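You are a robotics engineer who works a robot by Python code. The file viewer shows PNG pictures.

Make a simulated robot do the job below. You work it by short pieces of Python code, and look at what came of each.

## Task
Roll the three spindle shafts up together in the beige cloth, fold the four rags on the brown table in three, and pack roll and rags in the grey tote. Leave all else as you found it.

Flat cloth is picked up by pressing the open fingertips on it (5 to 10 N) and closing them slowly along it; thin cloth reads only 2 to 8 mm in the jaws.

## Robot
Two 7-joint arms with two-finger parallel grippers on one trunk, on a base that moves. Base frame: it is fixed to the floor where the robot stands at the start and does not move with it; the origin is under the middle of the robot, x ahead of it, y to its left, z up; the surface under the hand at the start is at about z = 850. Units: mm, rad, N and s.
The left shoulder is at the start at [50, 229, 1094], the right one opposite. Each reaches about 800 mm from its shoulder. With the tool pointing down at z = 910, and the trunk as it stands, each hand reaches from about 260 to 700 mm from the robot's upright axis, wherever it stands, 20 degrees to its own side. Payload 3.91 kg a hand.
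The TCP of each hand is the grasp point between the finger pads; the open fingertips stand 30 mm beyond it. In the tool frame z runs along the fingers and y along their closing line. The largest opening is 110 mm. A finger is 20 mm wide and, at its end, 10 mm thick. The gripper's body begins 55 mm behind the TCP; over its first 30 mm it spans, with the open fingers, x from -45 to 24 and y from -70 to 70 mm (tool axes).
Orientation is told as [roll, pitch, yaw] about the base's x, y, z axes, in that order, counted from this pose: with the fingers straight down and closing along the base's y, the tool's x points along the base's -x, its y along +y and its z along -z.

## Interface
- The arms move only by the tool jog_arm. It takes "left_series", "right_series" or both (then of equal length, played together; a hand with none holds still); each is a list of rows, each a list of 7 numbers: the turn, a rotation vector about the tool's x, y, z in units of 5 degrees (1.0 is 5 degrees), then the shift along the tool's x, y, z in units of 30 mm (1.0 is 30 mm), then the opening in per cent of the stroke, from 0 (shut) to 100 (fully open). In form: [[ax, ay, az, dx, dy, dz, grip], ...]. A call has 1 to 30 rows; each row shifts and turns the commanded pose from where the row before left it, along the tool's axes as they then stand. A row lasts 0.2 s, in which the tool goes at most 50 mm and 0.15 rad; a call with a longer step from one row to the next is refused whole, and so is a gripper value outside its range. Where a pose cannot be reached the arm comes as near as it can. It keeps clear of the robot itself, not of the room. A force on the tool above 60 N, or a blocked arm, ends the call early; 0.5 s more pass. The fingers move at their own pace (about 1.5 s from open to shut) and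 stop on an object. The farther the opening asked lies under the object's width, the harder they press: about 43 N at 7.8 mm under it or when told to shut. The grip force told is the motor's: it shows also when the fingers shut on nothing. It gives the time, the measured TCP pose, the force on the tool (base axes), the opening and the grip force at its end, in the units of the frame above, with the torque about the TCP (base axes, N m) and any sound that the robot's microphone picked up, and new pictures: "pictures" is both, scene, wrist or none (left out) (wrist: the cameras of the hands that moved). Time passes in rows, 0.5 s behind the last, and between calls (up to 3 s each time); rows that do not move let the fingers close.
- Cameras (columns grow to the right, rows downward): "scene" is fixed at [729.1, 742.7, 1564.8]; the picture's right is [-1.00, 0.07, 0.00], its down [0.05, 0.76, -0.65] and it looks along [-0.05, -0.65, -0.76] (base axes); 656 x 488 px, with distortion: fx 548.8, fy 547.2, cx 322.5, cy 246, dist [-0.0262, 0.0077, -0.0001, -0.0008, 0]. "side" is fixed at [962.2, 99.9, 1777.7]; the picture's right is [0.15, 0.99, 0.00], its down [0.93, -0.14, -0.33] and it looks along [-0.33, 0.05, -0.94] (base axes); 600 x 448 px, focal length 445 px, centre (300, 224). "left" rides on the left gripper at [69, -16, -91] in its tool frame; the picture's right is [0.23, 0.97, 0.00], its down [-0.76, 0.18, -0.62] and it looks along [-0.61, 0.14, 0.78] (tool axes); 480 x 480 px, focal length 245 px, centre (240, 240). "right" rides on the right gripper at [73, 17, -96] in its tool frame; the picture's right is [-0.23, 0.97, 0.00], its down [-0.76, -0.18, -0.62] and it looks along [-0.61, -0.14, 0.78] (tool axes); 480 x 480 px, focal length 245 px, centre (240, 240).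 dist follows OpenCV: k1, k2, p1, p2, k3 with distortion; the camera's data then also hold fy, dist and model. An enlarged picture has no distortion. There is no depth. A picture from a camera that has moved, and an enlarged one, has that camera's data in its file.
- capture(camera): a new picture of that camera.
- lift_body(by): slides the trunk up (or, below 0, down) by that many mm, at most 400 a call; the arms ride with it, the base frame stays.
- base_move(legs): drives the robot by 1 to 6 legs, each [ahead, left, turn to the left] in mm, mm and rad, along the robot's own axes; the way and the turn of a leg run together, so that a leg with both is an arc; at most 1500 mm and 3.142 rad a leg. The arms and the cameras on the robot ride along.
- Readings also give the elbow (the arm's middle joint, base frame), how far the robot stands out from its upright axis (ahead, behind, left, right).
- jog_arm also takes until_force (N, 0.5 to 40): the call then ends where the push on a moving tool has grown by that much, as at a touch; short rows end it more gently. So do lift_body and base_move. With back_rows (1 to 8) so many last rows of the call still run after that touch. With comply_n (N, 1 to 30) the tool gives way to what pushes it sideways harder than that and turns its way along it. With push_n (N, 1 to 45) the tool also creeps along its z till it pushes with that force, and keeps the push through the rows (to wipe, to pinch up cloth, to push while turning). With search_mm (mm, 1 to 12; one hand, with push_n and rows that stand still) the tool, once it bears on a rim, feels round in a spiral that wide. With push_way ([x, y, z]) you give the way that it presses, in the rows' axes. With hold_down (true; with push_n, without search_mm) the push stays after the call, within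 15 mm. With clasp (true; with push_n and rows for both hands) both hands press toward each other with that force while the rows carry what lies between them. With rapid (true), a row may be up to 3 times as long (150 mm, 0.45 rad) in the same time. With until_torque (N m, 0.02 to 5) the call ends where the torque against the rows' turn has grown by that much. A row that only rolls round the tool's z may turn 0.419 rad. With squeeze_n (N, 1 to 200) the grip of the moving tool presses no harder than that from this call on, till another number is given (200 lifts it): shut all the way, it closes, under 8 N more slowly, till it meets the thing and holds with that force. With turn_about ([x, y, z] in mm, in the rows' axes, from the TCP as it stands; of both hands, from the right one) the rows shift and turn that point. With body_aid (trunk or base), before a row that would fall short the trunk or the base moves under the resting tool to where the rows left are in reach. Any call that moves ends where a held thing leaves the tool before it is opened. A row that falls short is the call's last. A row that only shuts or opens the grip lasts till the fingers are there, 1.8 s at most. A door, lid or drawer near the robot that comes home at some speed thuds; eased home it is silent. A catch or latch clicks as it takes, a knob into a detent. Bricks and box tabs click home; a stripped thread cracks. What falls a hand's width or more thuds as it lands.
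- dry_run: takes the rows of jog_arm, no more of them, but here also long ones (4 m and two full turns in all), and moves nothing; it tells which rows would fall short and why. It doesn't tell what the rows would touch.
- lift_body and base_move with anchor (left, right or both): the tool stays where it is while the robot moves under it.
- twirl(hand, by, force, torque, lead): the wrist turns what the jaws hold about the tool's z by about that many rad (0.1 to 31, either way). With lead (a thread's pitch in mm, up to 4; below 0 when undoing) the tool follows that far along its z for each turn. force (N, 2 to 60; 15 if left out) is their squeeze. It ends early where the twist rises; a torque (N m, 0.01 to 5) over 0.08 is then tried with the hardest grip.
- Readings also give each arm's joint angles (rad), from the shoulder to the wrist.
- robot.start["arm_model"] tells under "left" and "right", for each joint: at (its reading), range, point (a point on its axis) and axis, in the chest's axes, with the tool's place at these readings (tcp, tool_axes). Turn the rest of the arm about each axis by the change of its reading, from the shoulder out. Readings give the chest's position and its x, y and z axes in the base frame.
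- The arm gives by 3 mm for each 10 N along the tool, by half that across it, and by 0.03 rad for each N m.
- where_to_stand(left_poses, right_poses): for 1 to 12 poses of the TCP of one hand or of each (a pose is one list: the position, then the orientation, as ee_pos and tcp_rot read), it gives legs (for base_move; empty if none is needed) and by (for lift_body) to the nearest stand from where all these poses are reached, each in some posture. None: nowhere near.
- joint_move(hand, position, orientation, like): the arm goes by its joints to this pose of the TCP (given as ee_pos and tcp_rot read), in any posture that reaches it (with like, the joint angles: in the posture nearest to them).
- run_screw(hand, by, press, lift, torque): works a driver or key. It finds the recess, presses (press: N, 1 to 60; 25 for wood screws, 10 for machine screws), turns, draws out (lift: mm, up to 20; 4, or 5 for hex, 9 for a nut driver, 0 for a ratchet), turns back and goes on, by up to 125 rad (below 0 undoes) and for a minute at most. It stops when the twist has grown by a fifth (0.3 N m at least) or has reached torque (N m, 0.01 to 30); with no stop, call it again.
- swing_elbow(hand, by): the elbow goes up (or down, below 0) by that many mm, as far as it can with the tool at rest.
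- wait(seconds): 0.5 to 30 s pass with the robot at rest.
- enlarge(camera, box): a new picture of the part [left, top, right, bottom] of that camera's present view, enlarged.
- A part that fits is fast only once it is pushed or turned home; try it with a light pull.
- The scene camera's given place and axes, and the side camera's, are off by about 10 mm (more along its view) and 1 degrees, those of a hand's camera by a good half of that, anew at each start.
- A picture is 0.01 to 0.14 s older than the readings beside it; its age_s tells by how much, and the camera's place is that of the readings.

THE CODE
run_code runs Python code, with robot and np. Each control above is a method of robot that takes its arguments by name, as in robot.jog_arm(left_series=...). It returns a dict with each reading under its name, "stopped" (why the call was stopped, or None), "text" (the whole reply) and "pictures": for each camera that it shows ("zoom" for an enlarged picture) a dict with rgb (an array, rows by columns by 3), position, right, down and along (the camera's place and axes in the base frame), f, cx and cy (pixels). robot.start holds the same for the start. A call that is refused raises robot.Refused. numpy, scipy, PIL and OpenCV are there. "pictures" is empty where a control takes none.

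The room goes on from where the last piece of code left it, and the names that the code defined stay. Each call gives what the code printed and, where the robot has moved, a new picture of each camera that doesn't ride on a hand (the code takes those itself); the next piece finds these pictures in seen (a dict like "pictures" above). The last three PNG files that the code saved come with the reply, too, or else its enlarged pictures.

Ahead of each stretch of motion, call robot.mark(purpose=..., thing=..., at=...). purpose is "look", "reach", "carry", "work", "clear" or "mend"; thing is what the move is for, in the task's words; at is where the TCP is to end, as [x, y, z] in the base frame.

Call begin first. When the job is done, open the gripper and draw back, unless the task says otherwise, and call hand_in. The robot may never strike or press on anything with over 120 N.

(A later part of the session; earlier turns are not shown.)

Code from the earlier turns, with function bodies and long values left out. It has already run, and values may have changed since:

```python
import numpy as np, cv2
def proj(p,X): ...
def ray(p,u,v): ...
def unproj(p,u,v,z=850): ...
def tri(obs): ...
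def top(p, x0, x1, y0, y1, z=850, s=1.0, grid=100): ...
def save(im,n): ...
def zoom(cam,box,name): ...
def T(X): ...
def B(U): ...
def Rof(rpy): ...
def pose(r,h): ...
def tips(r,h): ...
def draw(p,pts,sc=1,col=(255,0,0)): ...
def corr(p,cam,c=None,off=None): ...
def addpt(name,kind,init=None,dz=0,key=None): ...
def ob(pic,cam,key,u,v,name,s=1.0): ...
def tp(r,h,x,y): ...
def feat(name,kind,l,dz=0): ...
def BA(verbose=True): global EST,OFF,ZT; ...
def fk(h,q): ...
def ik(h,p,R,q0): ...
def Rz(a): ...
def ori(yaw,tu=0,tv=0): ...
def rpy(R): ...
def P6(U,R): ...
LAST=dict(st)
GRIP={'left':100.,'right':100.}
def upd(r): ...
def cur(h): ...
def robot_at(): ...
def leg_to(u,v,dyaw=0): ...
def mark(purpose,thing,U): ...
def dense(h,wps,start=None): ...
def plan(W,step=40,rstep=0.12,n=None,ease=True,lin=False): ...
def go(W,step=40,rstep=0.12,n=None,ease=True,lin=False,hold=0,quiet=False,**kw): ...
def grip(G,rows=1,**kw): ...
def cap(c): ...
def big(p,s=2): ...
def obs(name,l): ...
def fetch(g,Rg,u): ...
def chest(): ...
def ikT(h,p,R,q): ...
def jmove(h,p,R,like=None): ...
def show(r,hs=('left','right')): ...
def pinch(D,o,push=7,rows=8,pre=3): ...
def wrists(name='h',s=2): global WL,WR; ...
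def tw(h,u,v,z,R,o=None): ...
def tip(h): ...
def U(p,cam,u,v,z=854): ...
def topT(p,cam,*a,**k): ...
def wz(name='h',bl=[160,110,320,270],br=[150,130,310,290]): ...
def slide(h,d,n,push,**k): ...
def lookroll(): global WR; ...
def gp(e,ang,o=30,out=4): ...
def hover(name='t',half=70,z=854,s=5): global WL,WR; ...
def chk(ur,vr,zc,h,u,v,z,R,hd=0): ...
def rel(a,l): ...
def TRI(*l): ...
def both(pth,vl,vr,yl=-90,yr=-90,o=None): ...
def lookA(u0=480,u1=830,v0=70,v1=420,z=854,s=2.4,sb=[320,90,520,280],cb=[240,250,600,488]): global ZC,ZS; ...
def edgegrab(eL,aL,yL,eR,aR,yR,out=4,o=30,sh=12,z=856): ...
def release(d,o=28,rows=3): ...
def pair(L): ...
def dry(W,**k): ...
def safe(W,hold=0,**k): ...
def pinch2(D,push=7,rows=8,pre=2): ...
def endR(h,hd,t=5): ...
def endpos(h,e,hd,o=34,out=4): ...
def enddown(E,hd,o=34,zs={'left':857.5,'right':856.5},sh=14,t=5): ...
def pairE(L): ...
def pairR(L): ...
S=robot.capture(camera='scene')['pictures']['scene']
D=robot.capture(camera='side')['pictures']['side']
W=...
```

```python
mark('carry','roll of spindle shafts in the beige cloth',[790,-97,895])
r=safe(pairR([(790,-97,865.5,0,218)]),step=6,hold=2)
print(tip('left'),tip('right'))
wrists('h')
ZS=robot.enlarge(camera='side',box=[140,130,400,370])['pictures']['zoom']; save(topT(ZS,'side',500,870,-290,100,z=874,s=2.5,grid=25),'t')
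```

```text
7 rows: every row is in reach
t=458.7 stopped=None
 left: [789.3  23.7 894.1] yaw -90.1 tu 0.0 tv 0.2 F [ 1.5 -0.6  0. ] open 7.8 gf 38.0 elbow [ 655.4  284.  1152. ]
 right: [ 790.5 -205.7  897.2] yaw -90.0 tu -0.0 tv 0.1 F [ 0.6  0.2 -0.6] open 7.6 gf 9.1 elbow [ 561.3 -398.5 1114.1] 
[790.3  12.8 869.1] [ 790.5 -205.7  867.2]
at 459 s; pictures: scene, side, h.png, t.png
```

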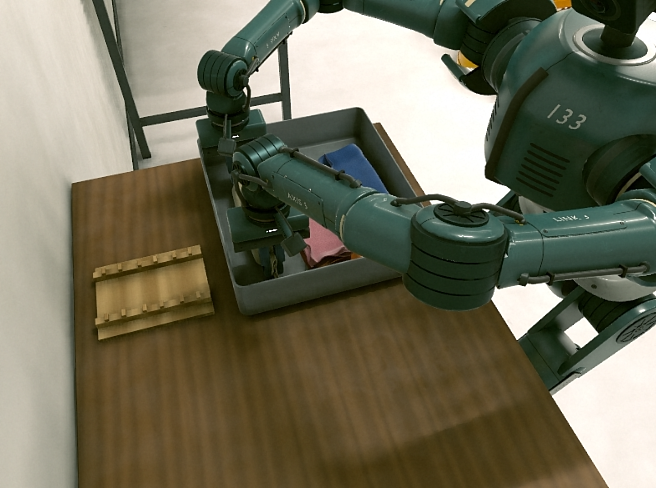

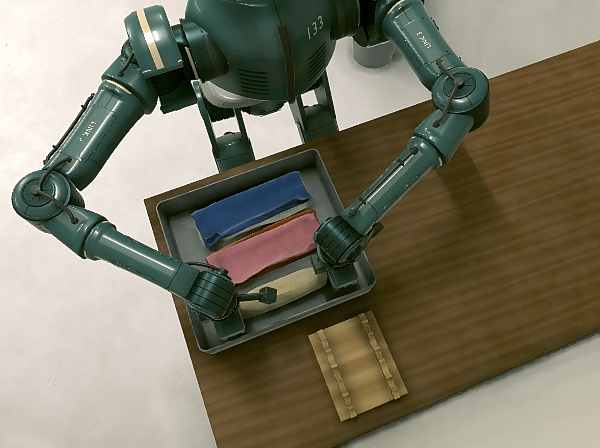

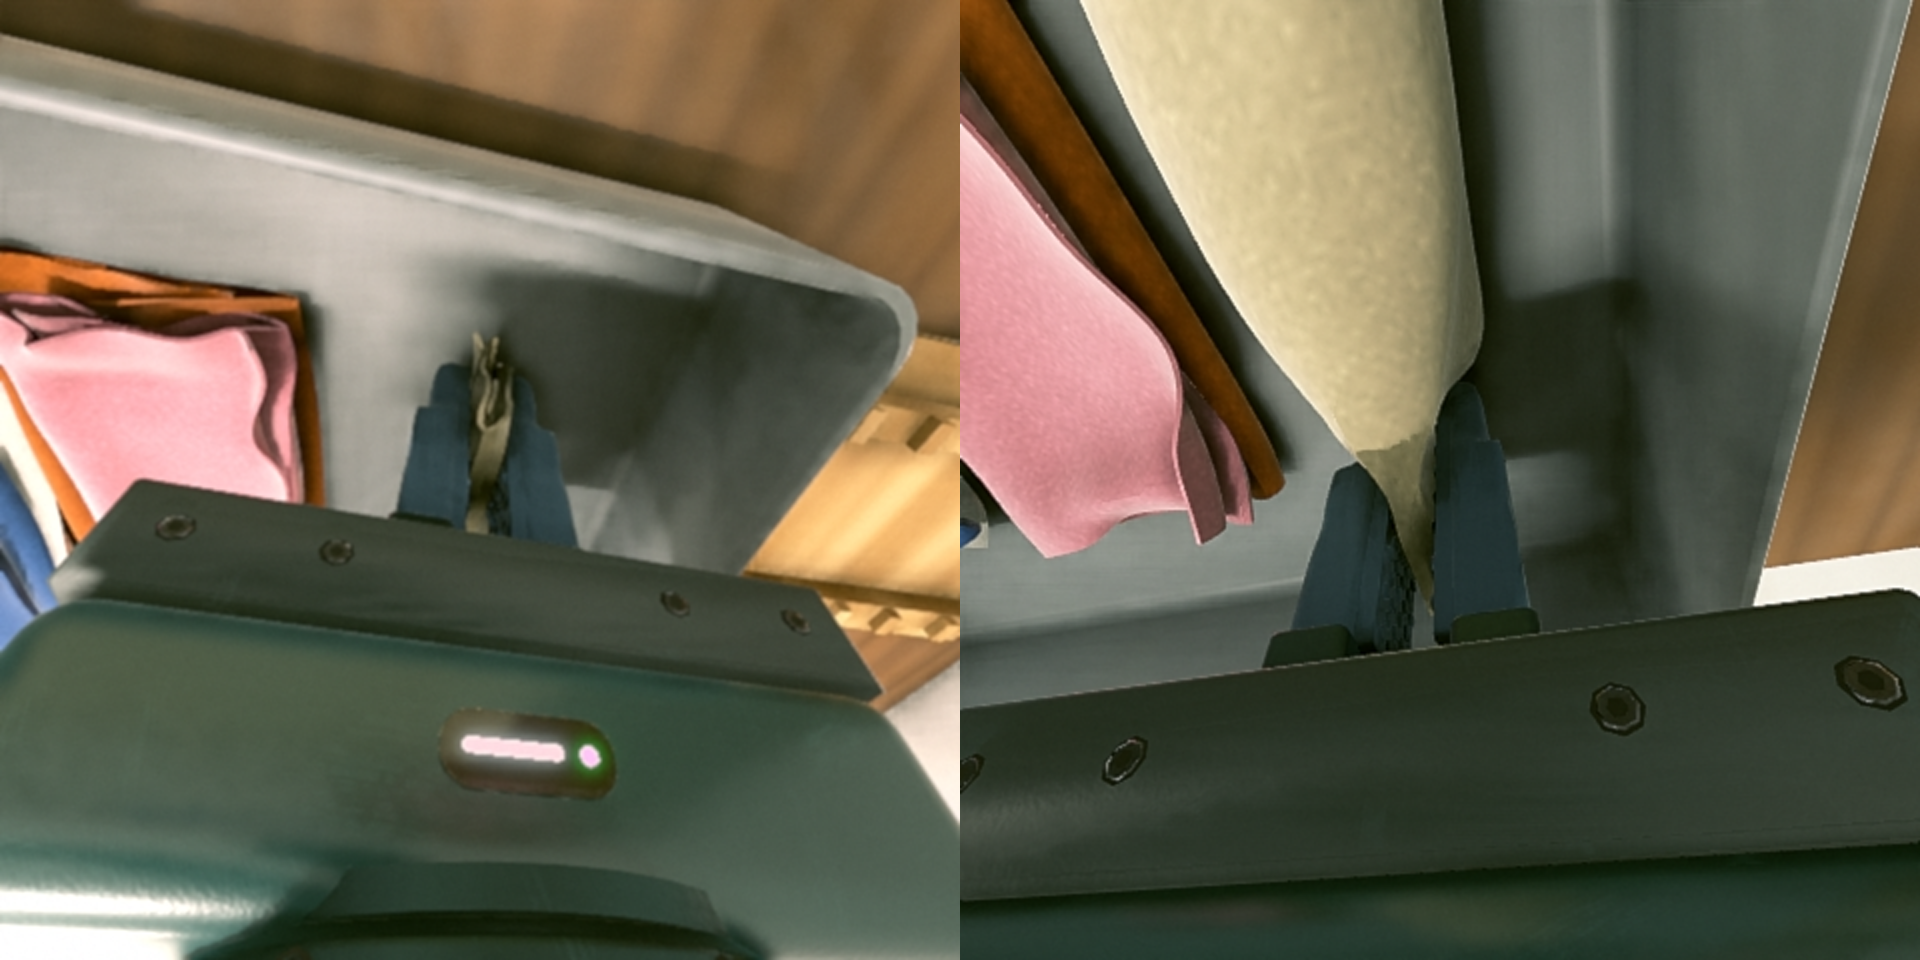

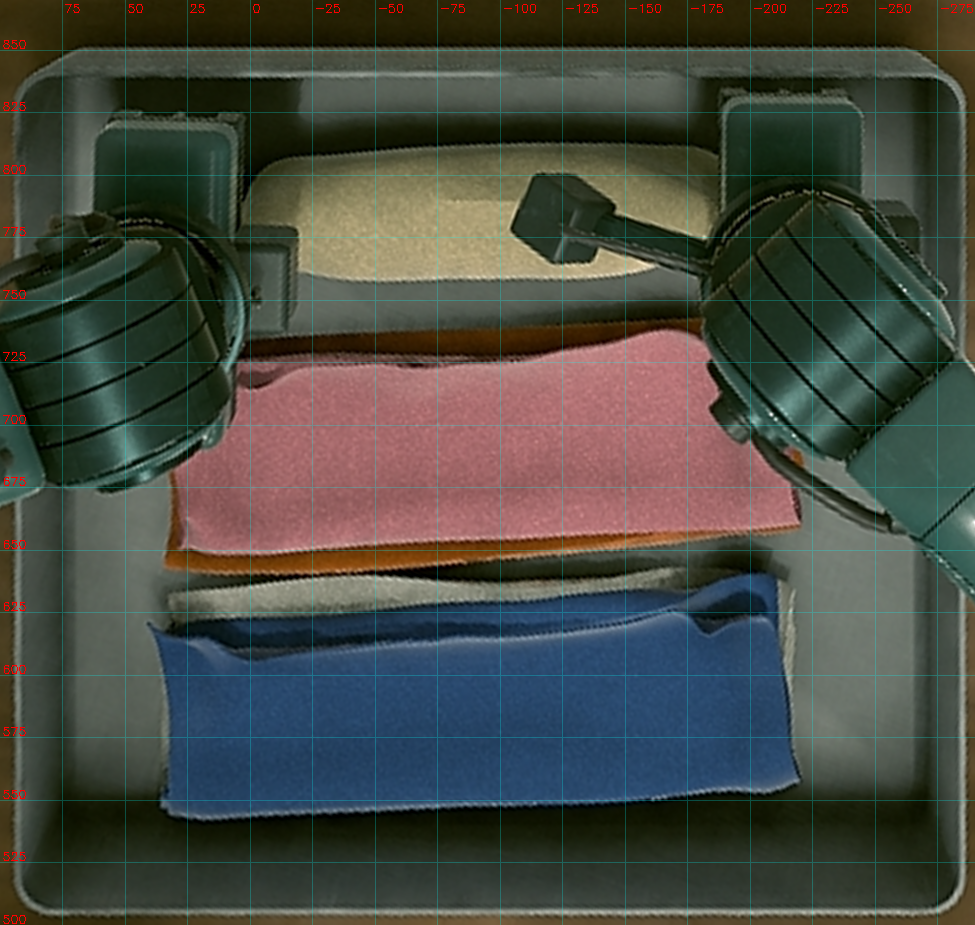

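```python
mark('clear','roll of spindle shafts in the beige cloth',[790,-97,897])
r=grip({'left':58,'right':58},rows=5)
wrists('h')
```

```text
t=470.1 stopped=None
 left: [789.4  23.8 894.3] yaw -90.1 tu -0.1 tv 0.2 F [ 0.8 -0.2  0.1] open 58.1 gf 0.1 elbow [ 655.4  284.  1152. ]
 right: [ 790.2 -205.8  895.8] yaw -89.8 tu -0.0 tv 0.1 F [ 0.6 -0.1 -0.2] open 57.5 gf 0.0 elbow [ 561.3 -398.6 1113.1]
at 470 s; pictures: scene, side, h.png
```

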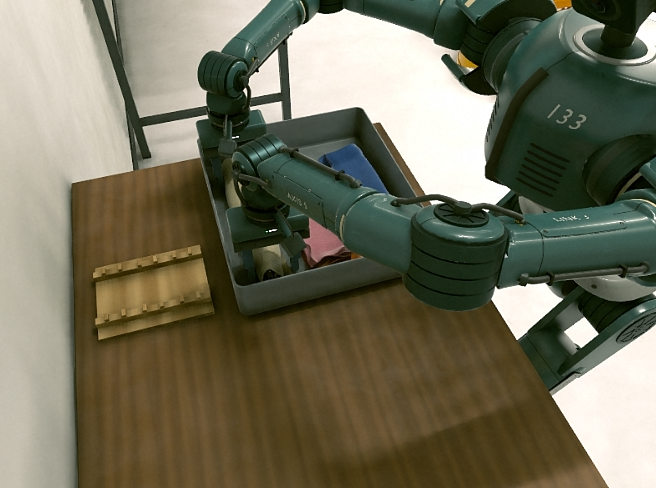

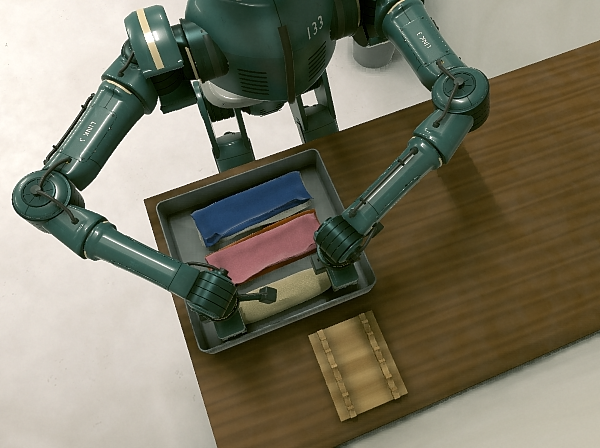

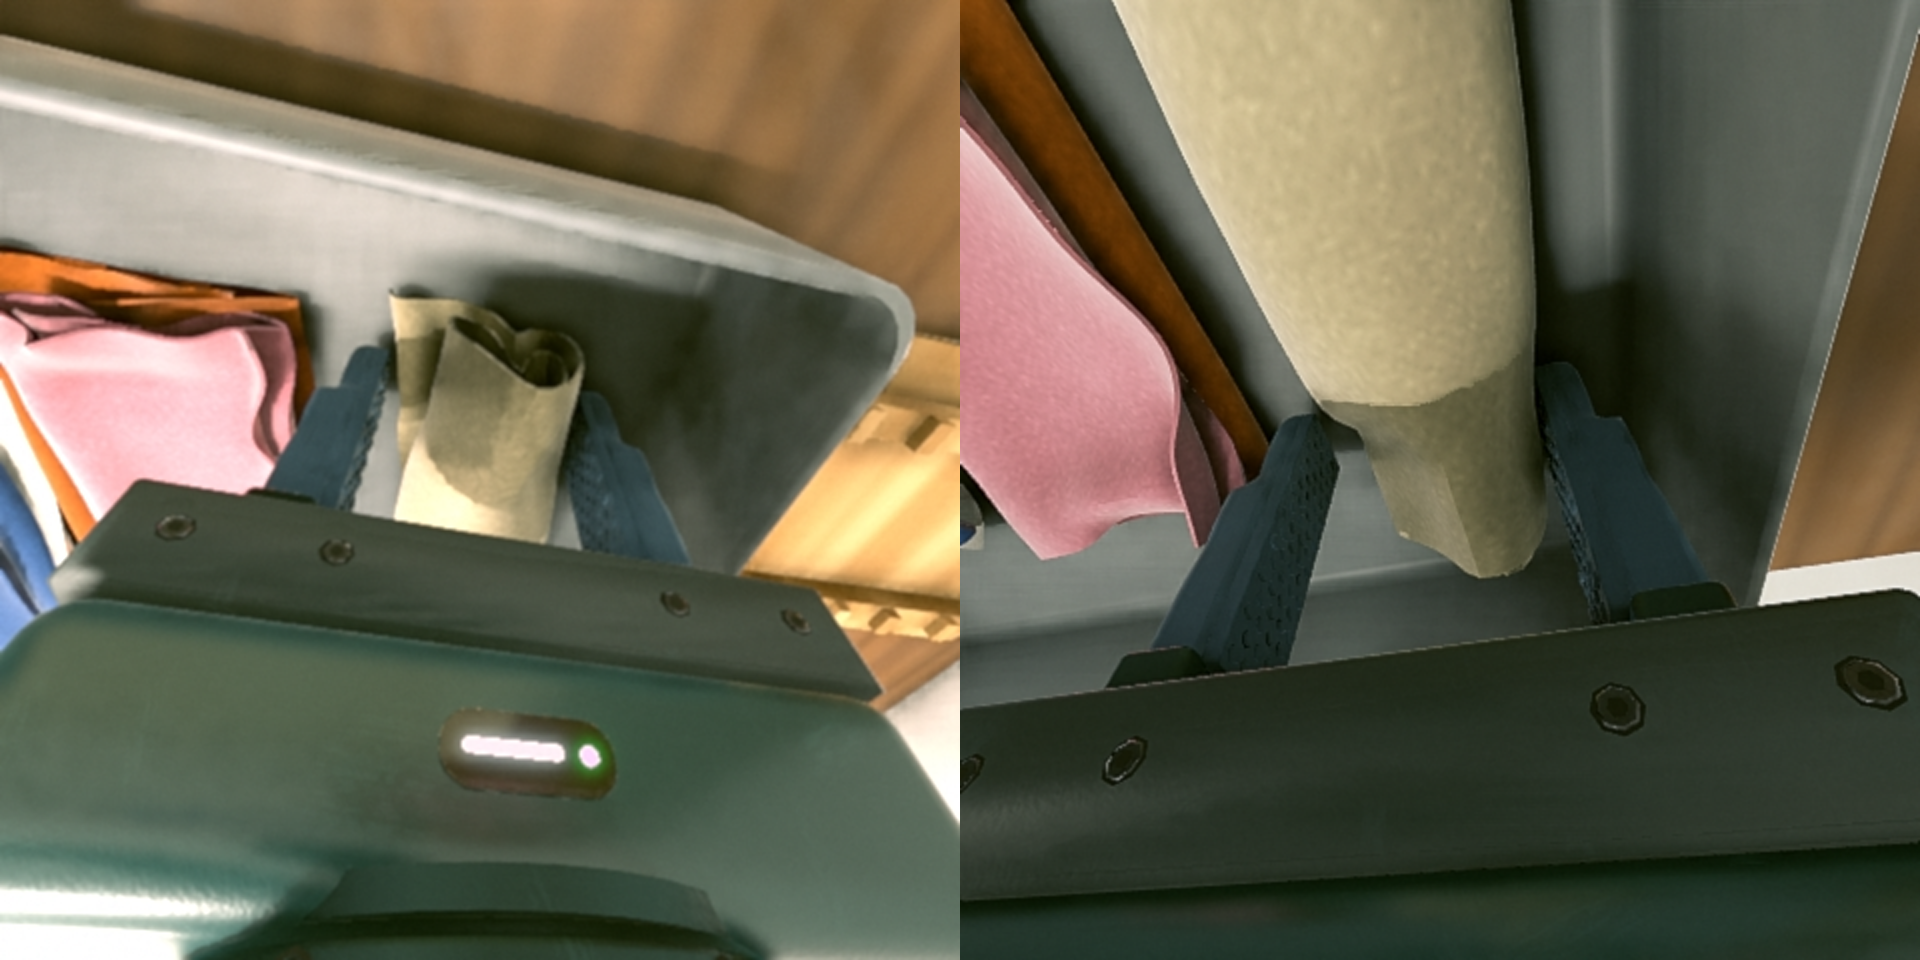

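```python
ZL=robot.enlarge(camera='left',box=[160,120,340,300])['pictures']['zoom']; save(ZL['rgb'],'zl')
ZR=robot.enlarge(camera='right',box=[150,130,350,330])['pictures']['zoom']; save(ZR['rgb'],'zr')
ZS=robot.enlarge(camera='side',box=[190,230,390,370])['pictures']['zoom']; save(topT(ZS,'side',700,870,-290,100,z=874,s=3.5,grid=25),'t')
```

```text
at 470 s; pictures: zl.png, zr.png, t.png
```

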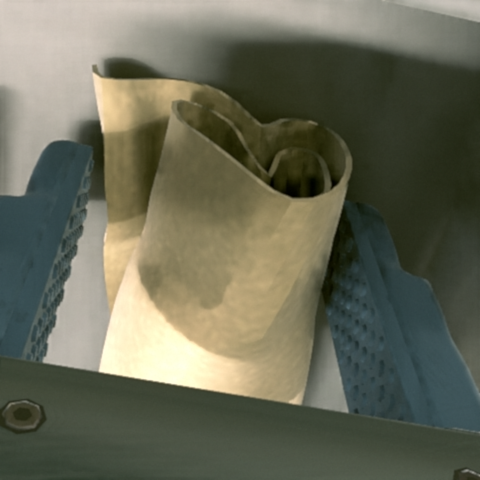

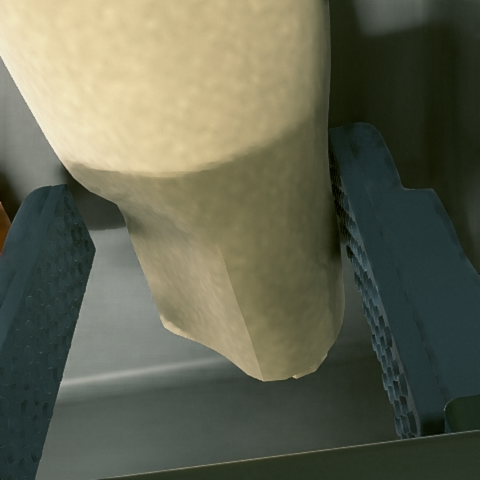

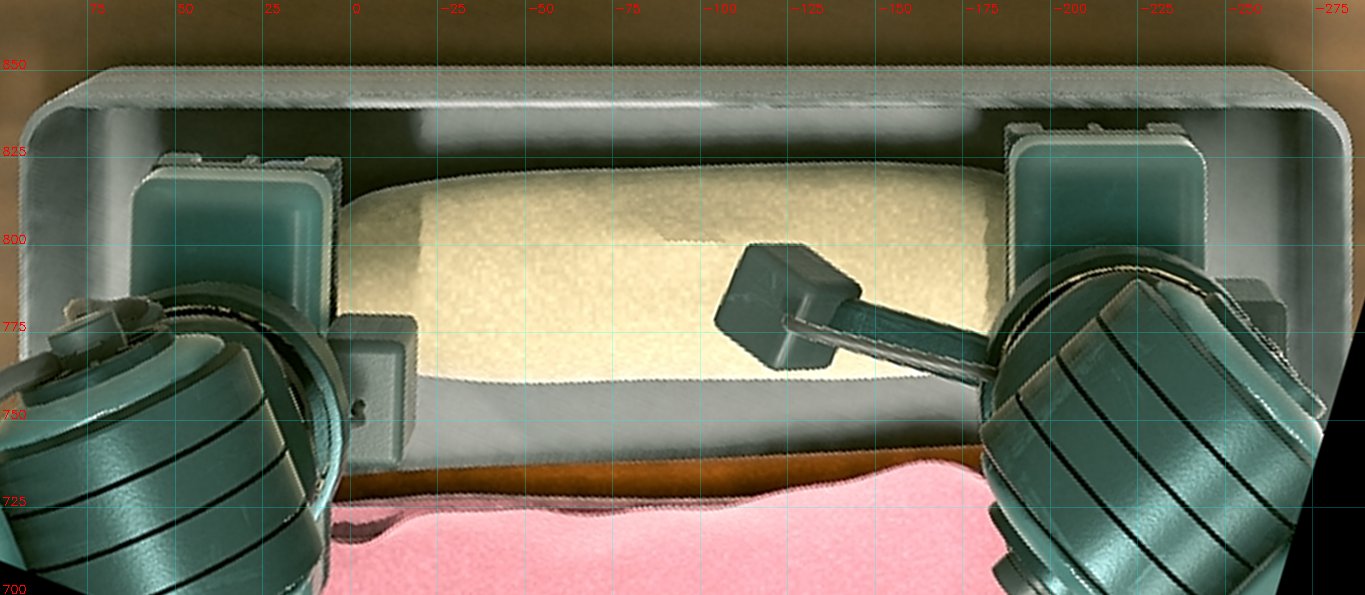

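```python
mark('clear','roll of spindle shafts in the beige cloth',[785,-97,1020])
R0=ori(-90)
W={'left':[tw('left',792,14,880,R0,61),tw('left',792,16,935,R0,61),tw('left',782,28,990,R0,80)],
   'right':[tw('right',792.5,-207,878,R0,61),tw('right',792.5,-209,933,R0,61),tw('right',782,-222,988,R0,80)]}
r=safe(W,step=14)
wrists('h')
ZS=robot.enlarge(camera='side',box=[140,130,400,370])['pictures']['zoom']; save(topT(ZS,'side',500,870,-290,100,z=874,s=2.5,grid=25),'t')
```

```text
25 rows: every row is in reach
t=475.6 stopped=None
 left: [ 773.3   14.6 1013.7] yaw -90.1 tu 0.6 tv 0.1 F [ 0.7 -0.4 -0.3] open 78.6 gf 0.0 elbow [ 629.4  277.6 1232.1]
 right: [ 805.4 -214.9 1019. ] yaw -89.8 tu 0.5 tv 0.2 F [ 0.5 -0.  -0.4] open 78.6 gf 0.0 elbow [ 564.6 -389.1 1156.9]
at 476 s; pictures: scene, side, h.png, t.png
```

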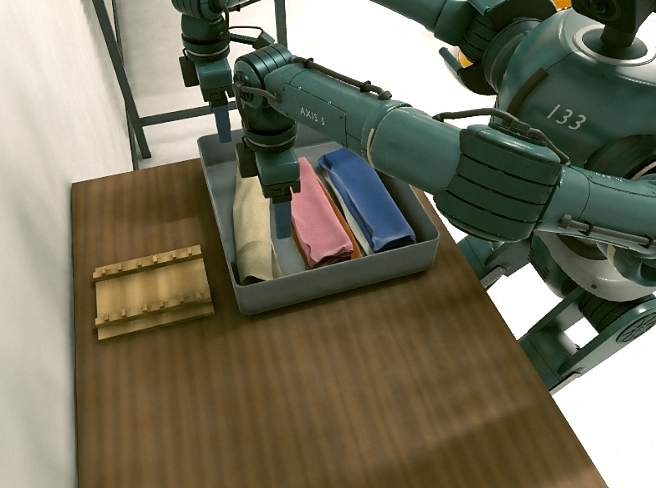

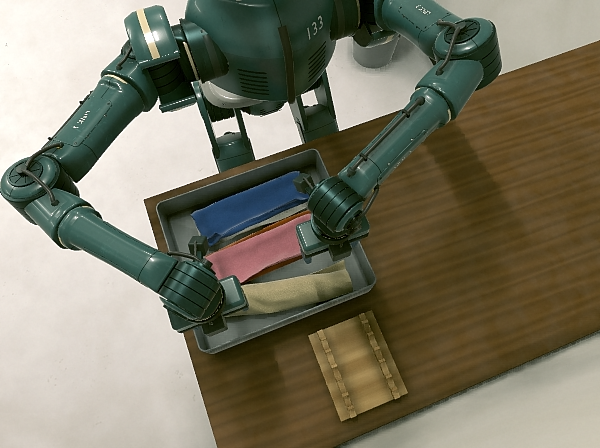

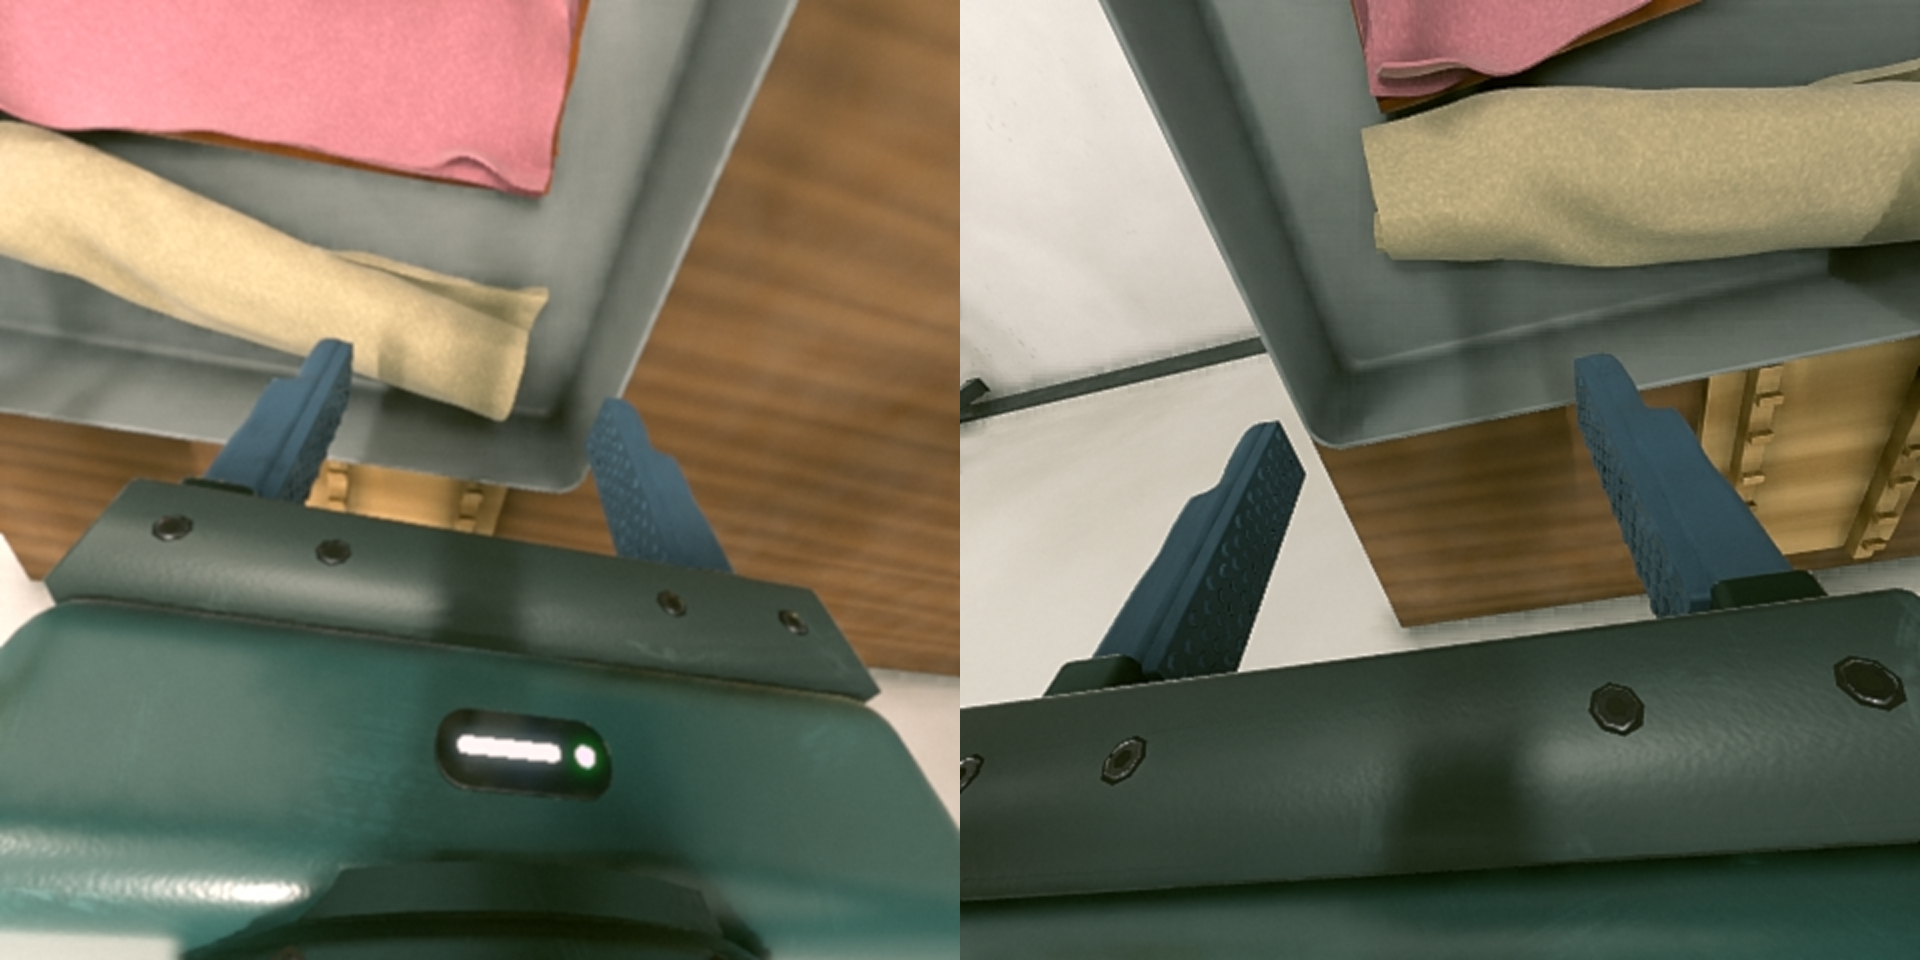

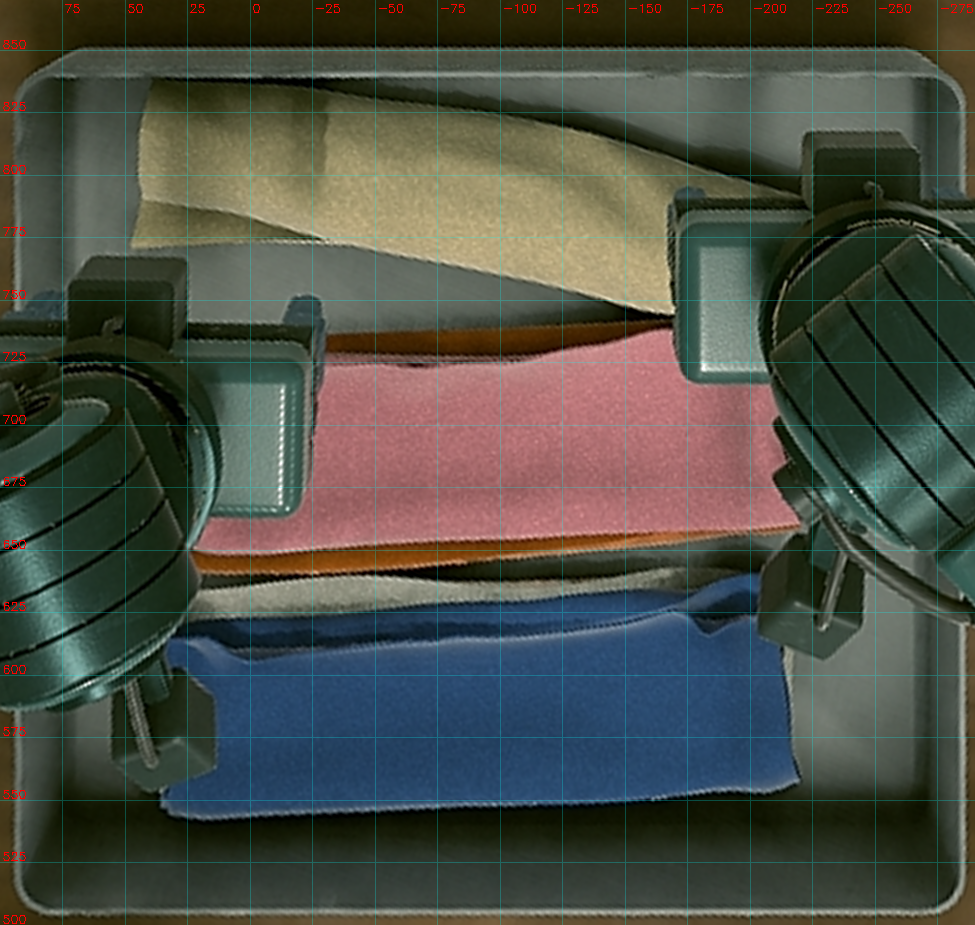

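```python
print(R0.round(3))
ZL=robot.enlarge(camera='left',box=[0,40,300,240])['pictures']['zoom']; save(big(ZL,2),'zl')
ZR=robot.enlarge(camera='right',box=[180,0,480,200])['pictures']['zoom']; save(big(ZR,2),'zr')
ZC=robot.enlarge(camera='scene',box=[190,140,370,310])['pictures']['zoom']; save(big(ZC,2),'zc')
```

```text
[[-0.  1.  0.]
 [ 1.  0.  0.]
 [ 0.  0. -1.]]
at 476 s; pictures: zl.png, zr.png, zc.png
```

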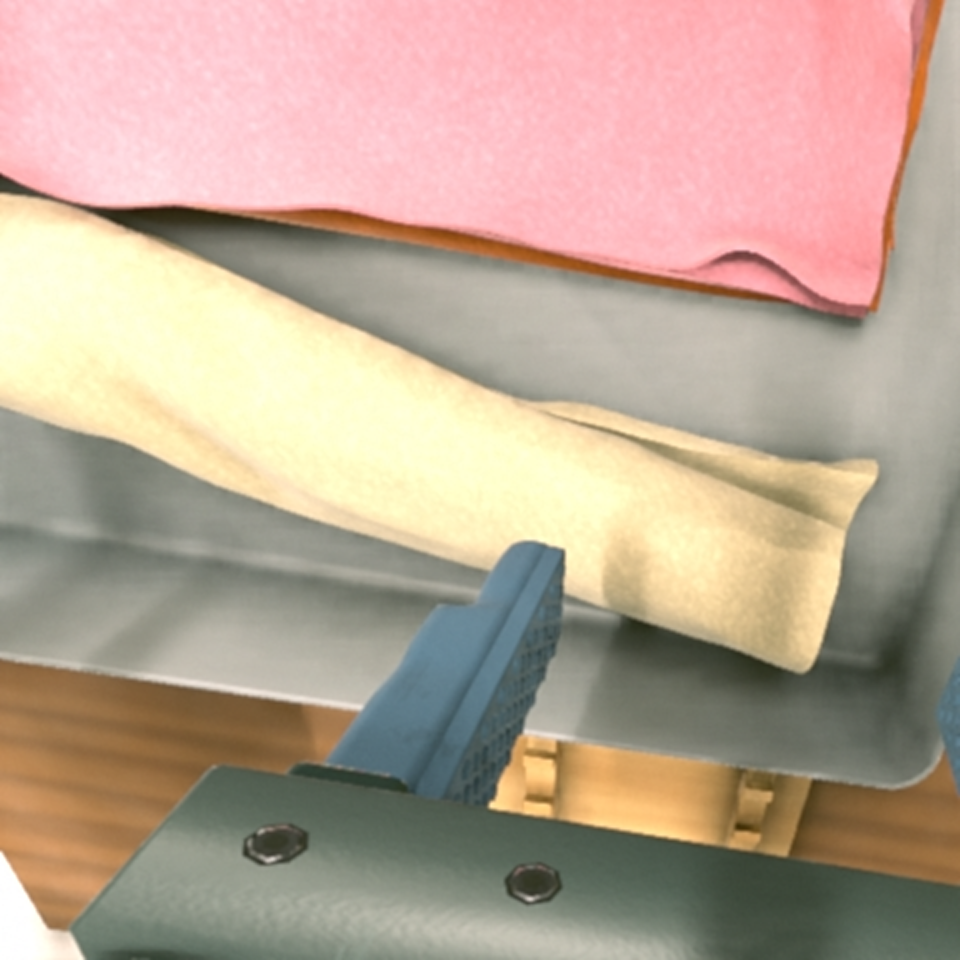

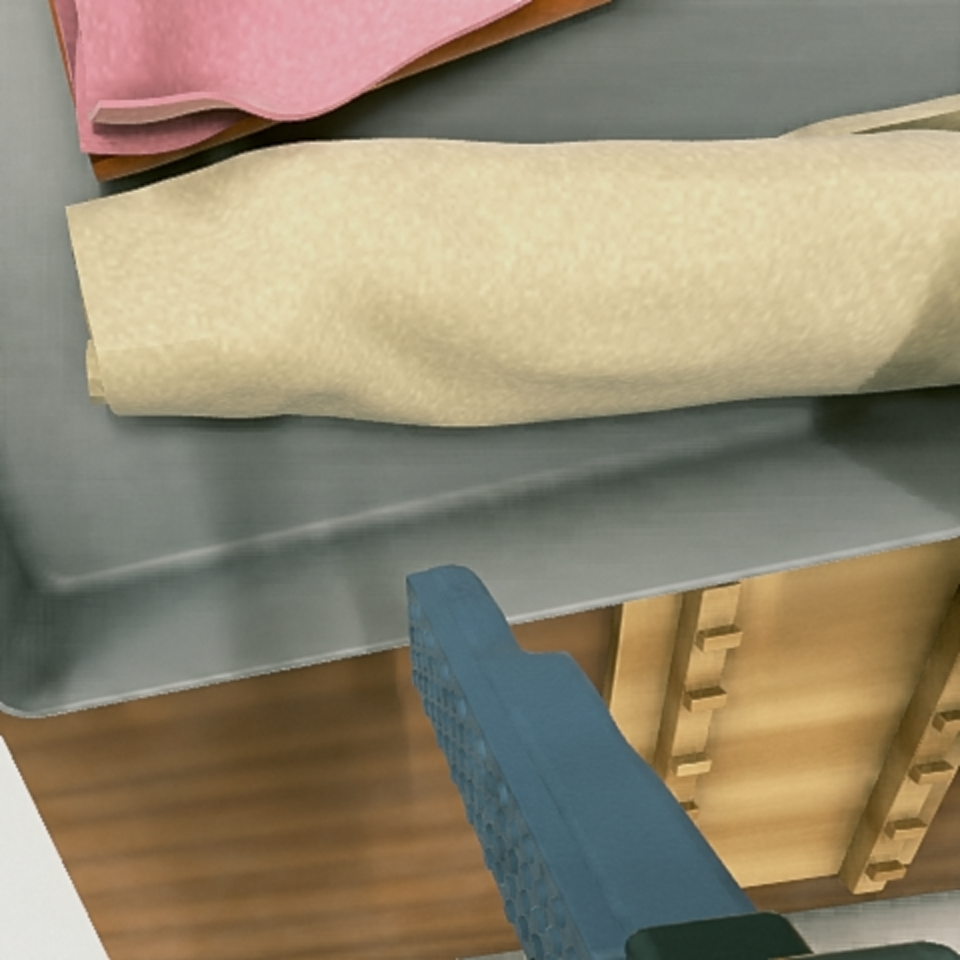

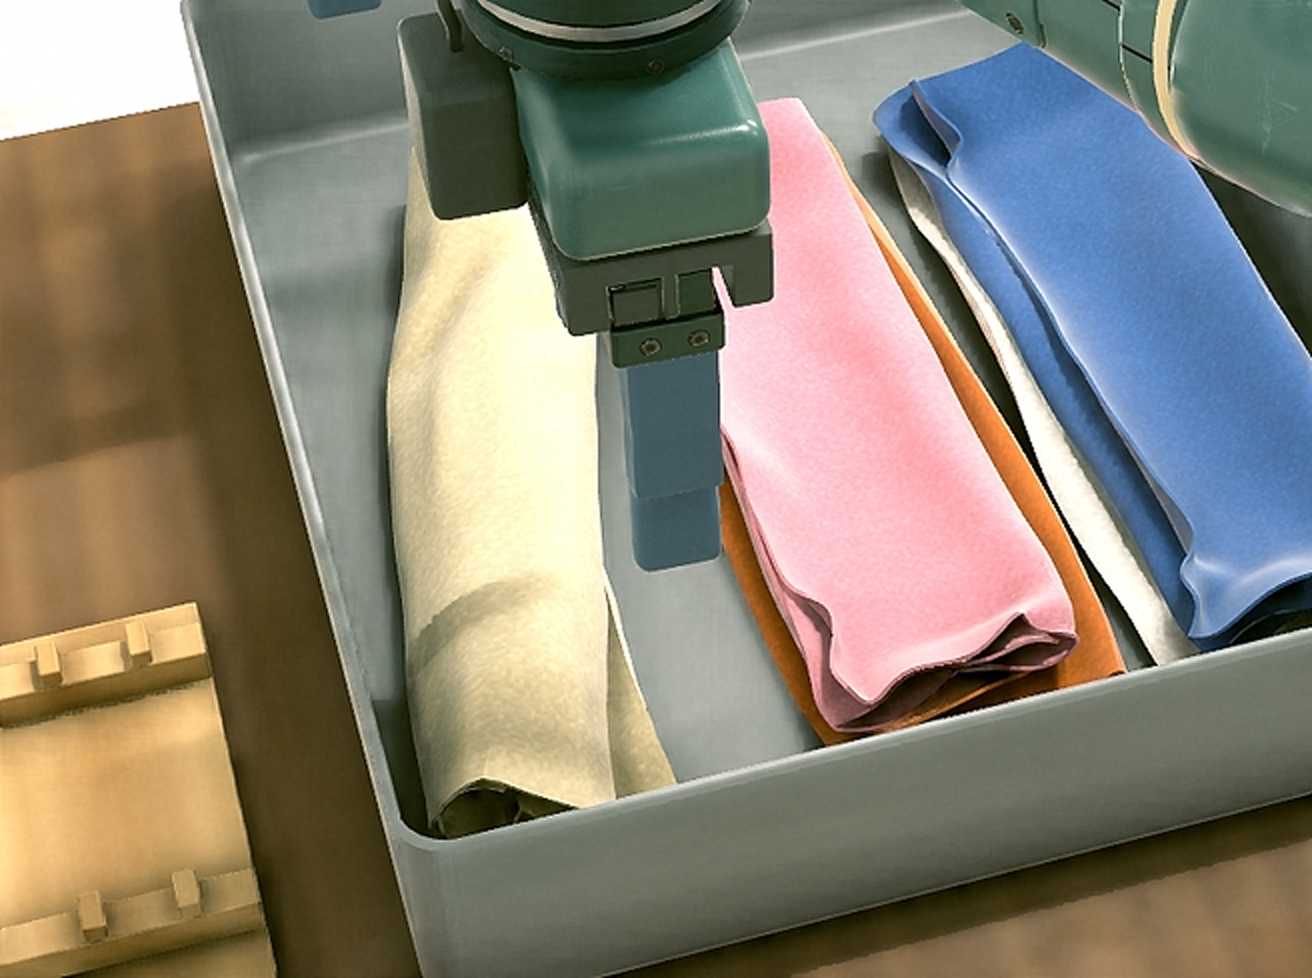

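```python
R0=np.diag([-1.,1.,-1.])
for h in ('left','right'):
    p_,R_=cur(h); print(h,p_.round(1),R_.round(2).tolist())
assert np.allclose(cur('left')[1],ori(0),atol=0.03) and np.allclose(cur('right')[1],ori(0),atol=0.03)
mark('clear','grey tote',[660,0,1090])
Wb={'left':[tw('left',735,110,1025,ori(0),100),tw('left',670,260,1060,ori(0),110)],
    'right':[tw('right',750,-255,1030,ori(0),100),tw('right',660,-310,1060,ori(0),110)]}
r=safe(Wb,step=36,hold=1)
ZS=robot.enlarge(camera='side',box=[140,130,400,370])['pictures']['zoom']; save(topT(ZS,'side',500,870,-290,100,z=874,s=2.5,grid=25),'t')
ZC=robot.enlarge(camera='scene',box=[180,90,460,330])['pictures']['zoom']; save(ZC['rgb'],'zc')
```

```text
left [ 773.3   14.6 1013.7] [[-1.0, 0.0, 0.01], [0.0, 1.0, 0.0], [-0.01, 0.0, -1.0]]
right [ 805.4 -214.9 1019. ] [[-1.0, -0.0, 0.01], [-0.0, 1.0, 0.0], [-0.01, 0.0, -1.0]]
11 rows: every row is in reach
t=478.3 stopped=None
 left: [ 668.4  271.3 1084. ] yaw -0.2 tu -0.2 tv -0.4 F [ 0.7 -0.8  0.2] open 108.3 gf 0.1 elbow [ 497.3  517.8 1239.8]
 right: [ 659.6 -310.2 1089.8] yaw -0.2 tu 0.0 tv 0.1 F [ 0.4 -0.2 -0.3] open 108.3 gf 0.0 elbow [ 439.7 -466.8 1147.1]
at 478 s; pictures: scene, side, t.png, zc.png
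```

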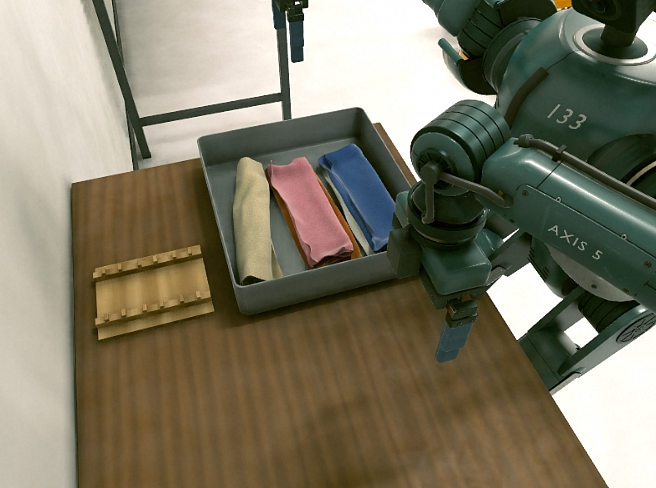

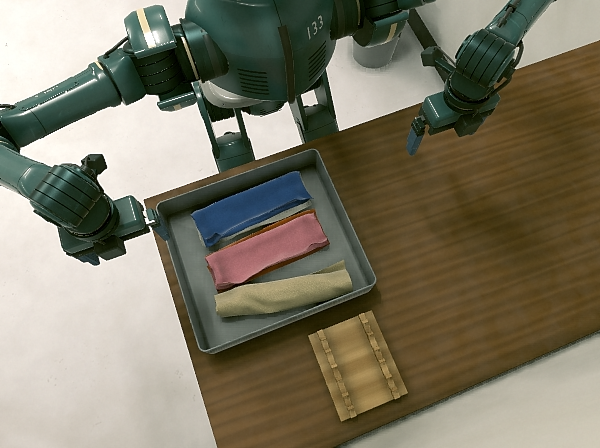

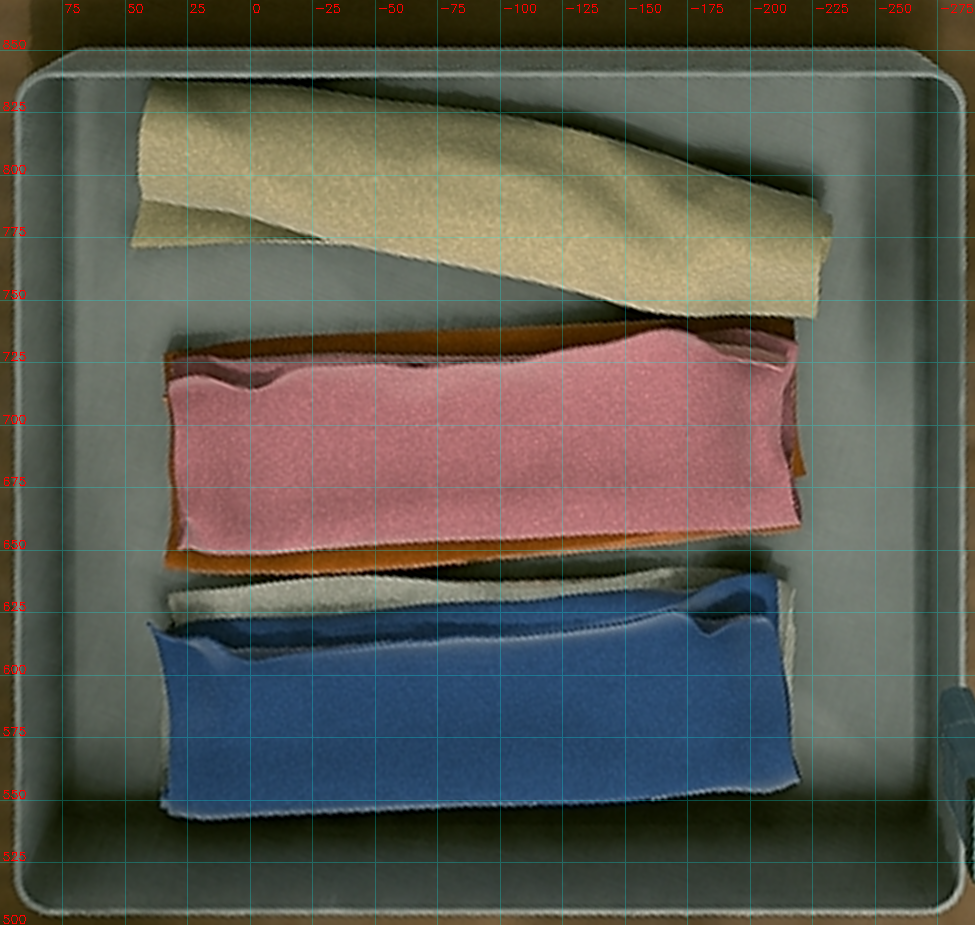

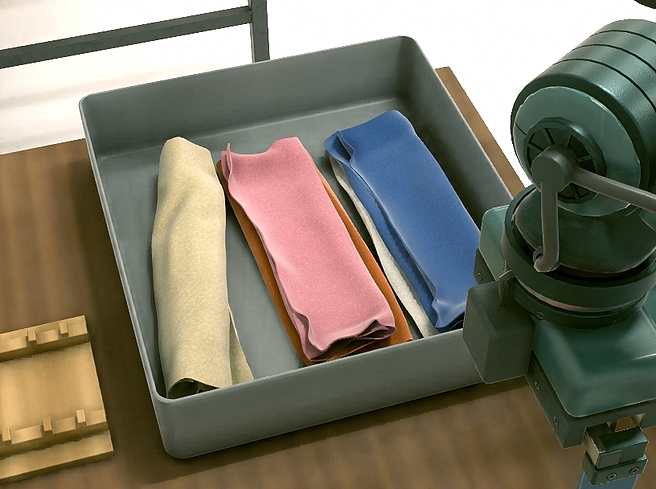

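```python
P0=robot.start['pictures']; print(list(P0))
ims=[]
for c in ('scene','side'):
    if c in P0:
        a=P0[c]['rgb']; b=cap(c)['rgb']; save(np.hstack([a,b]),'cmp_'+c)
```

```text
['scene', 'right', 'left', 'side']
at 478 s; pictures: cmp_scene.png, cmp_side.png
```

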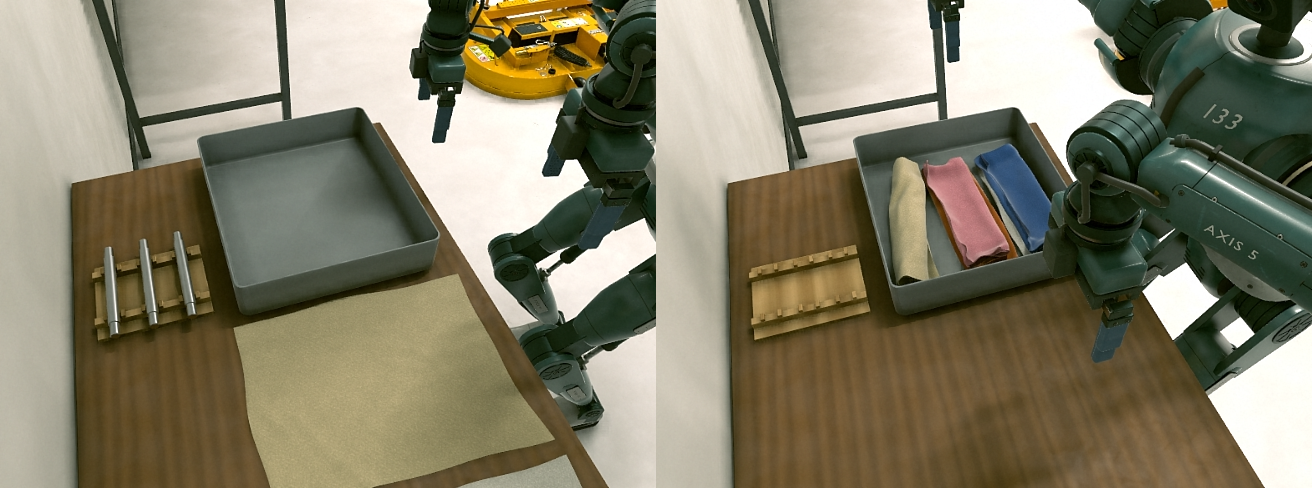

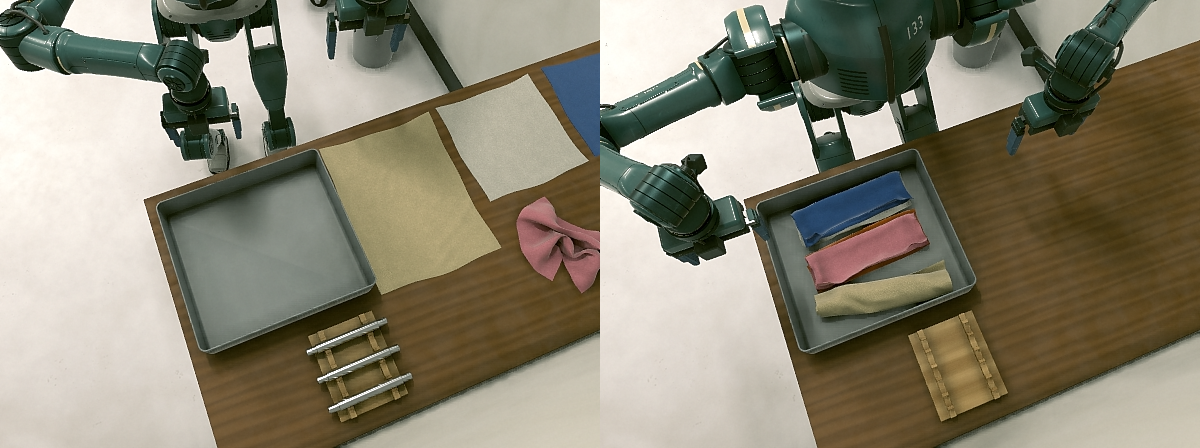

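Request:
hand_in()

```text
Handed in.
```

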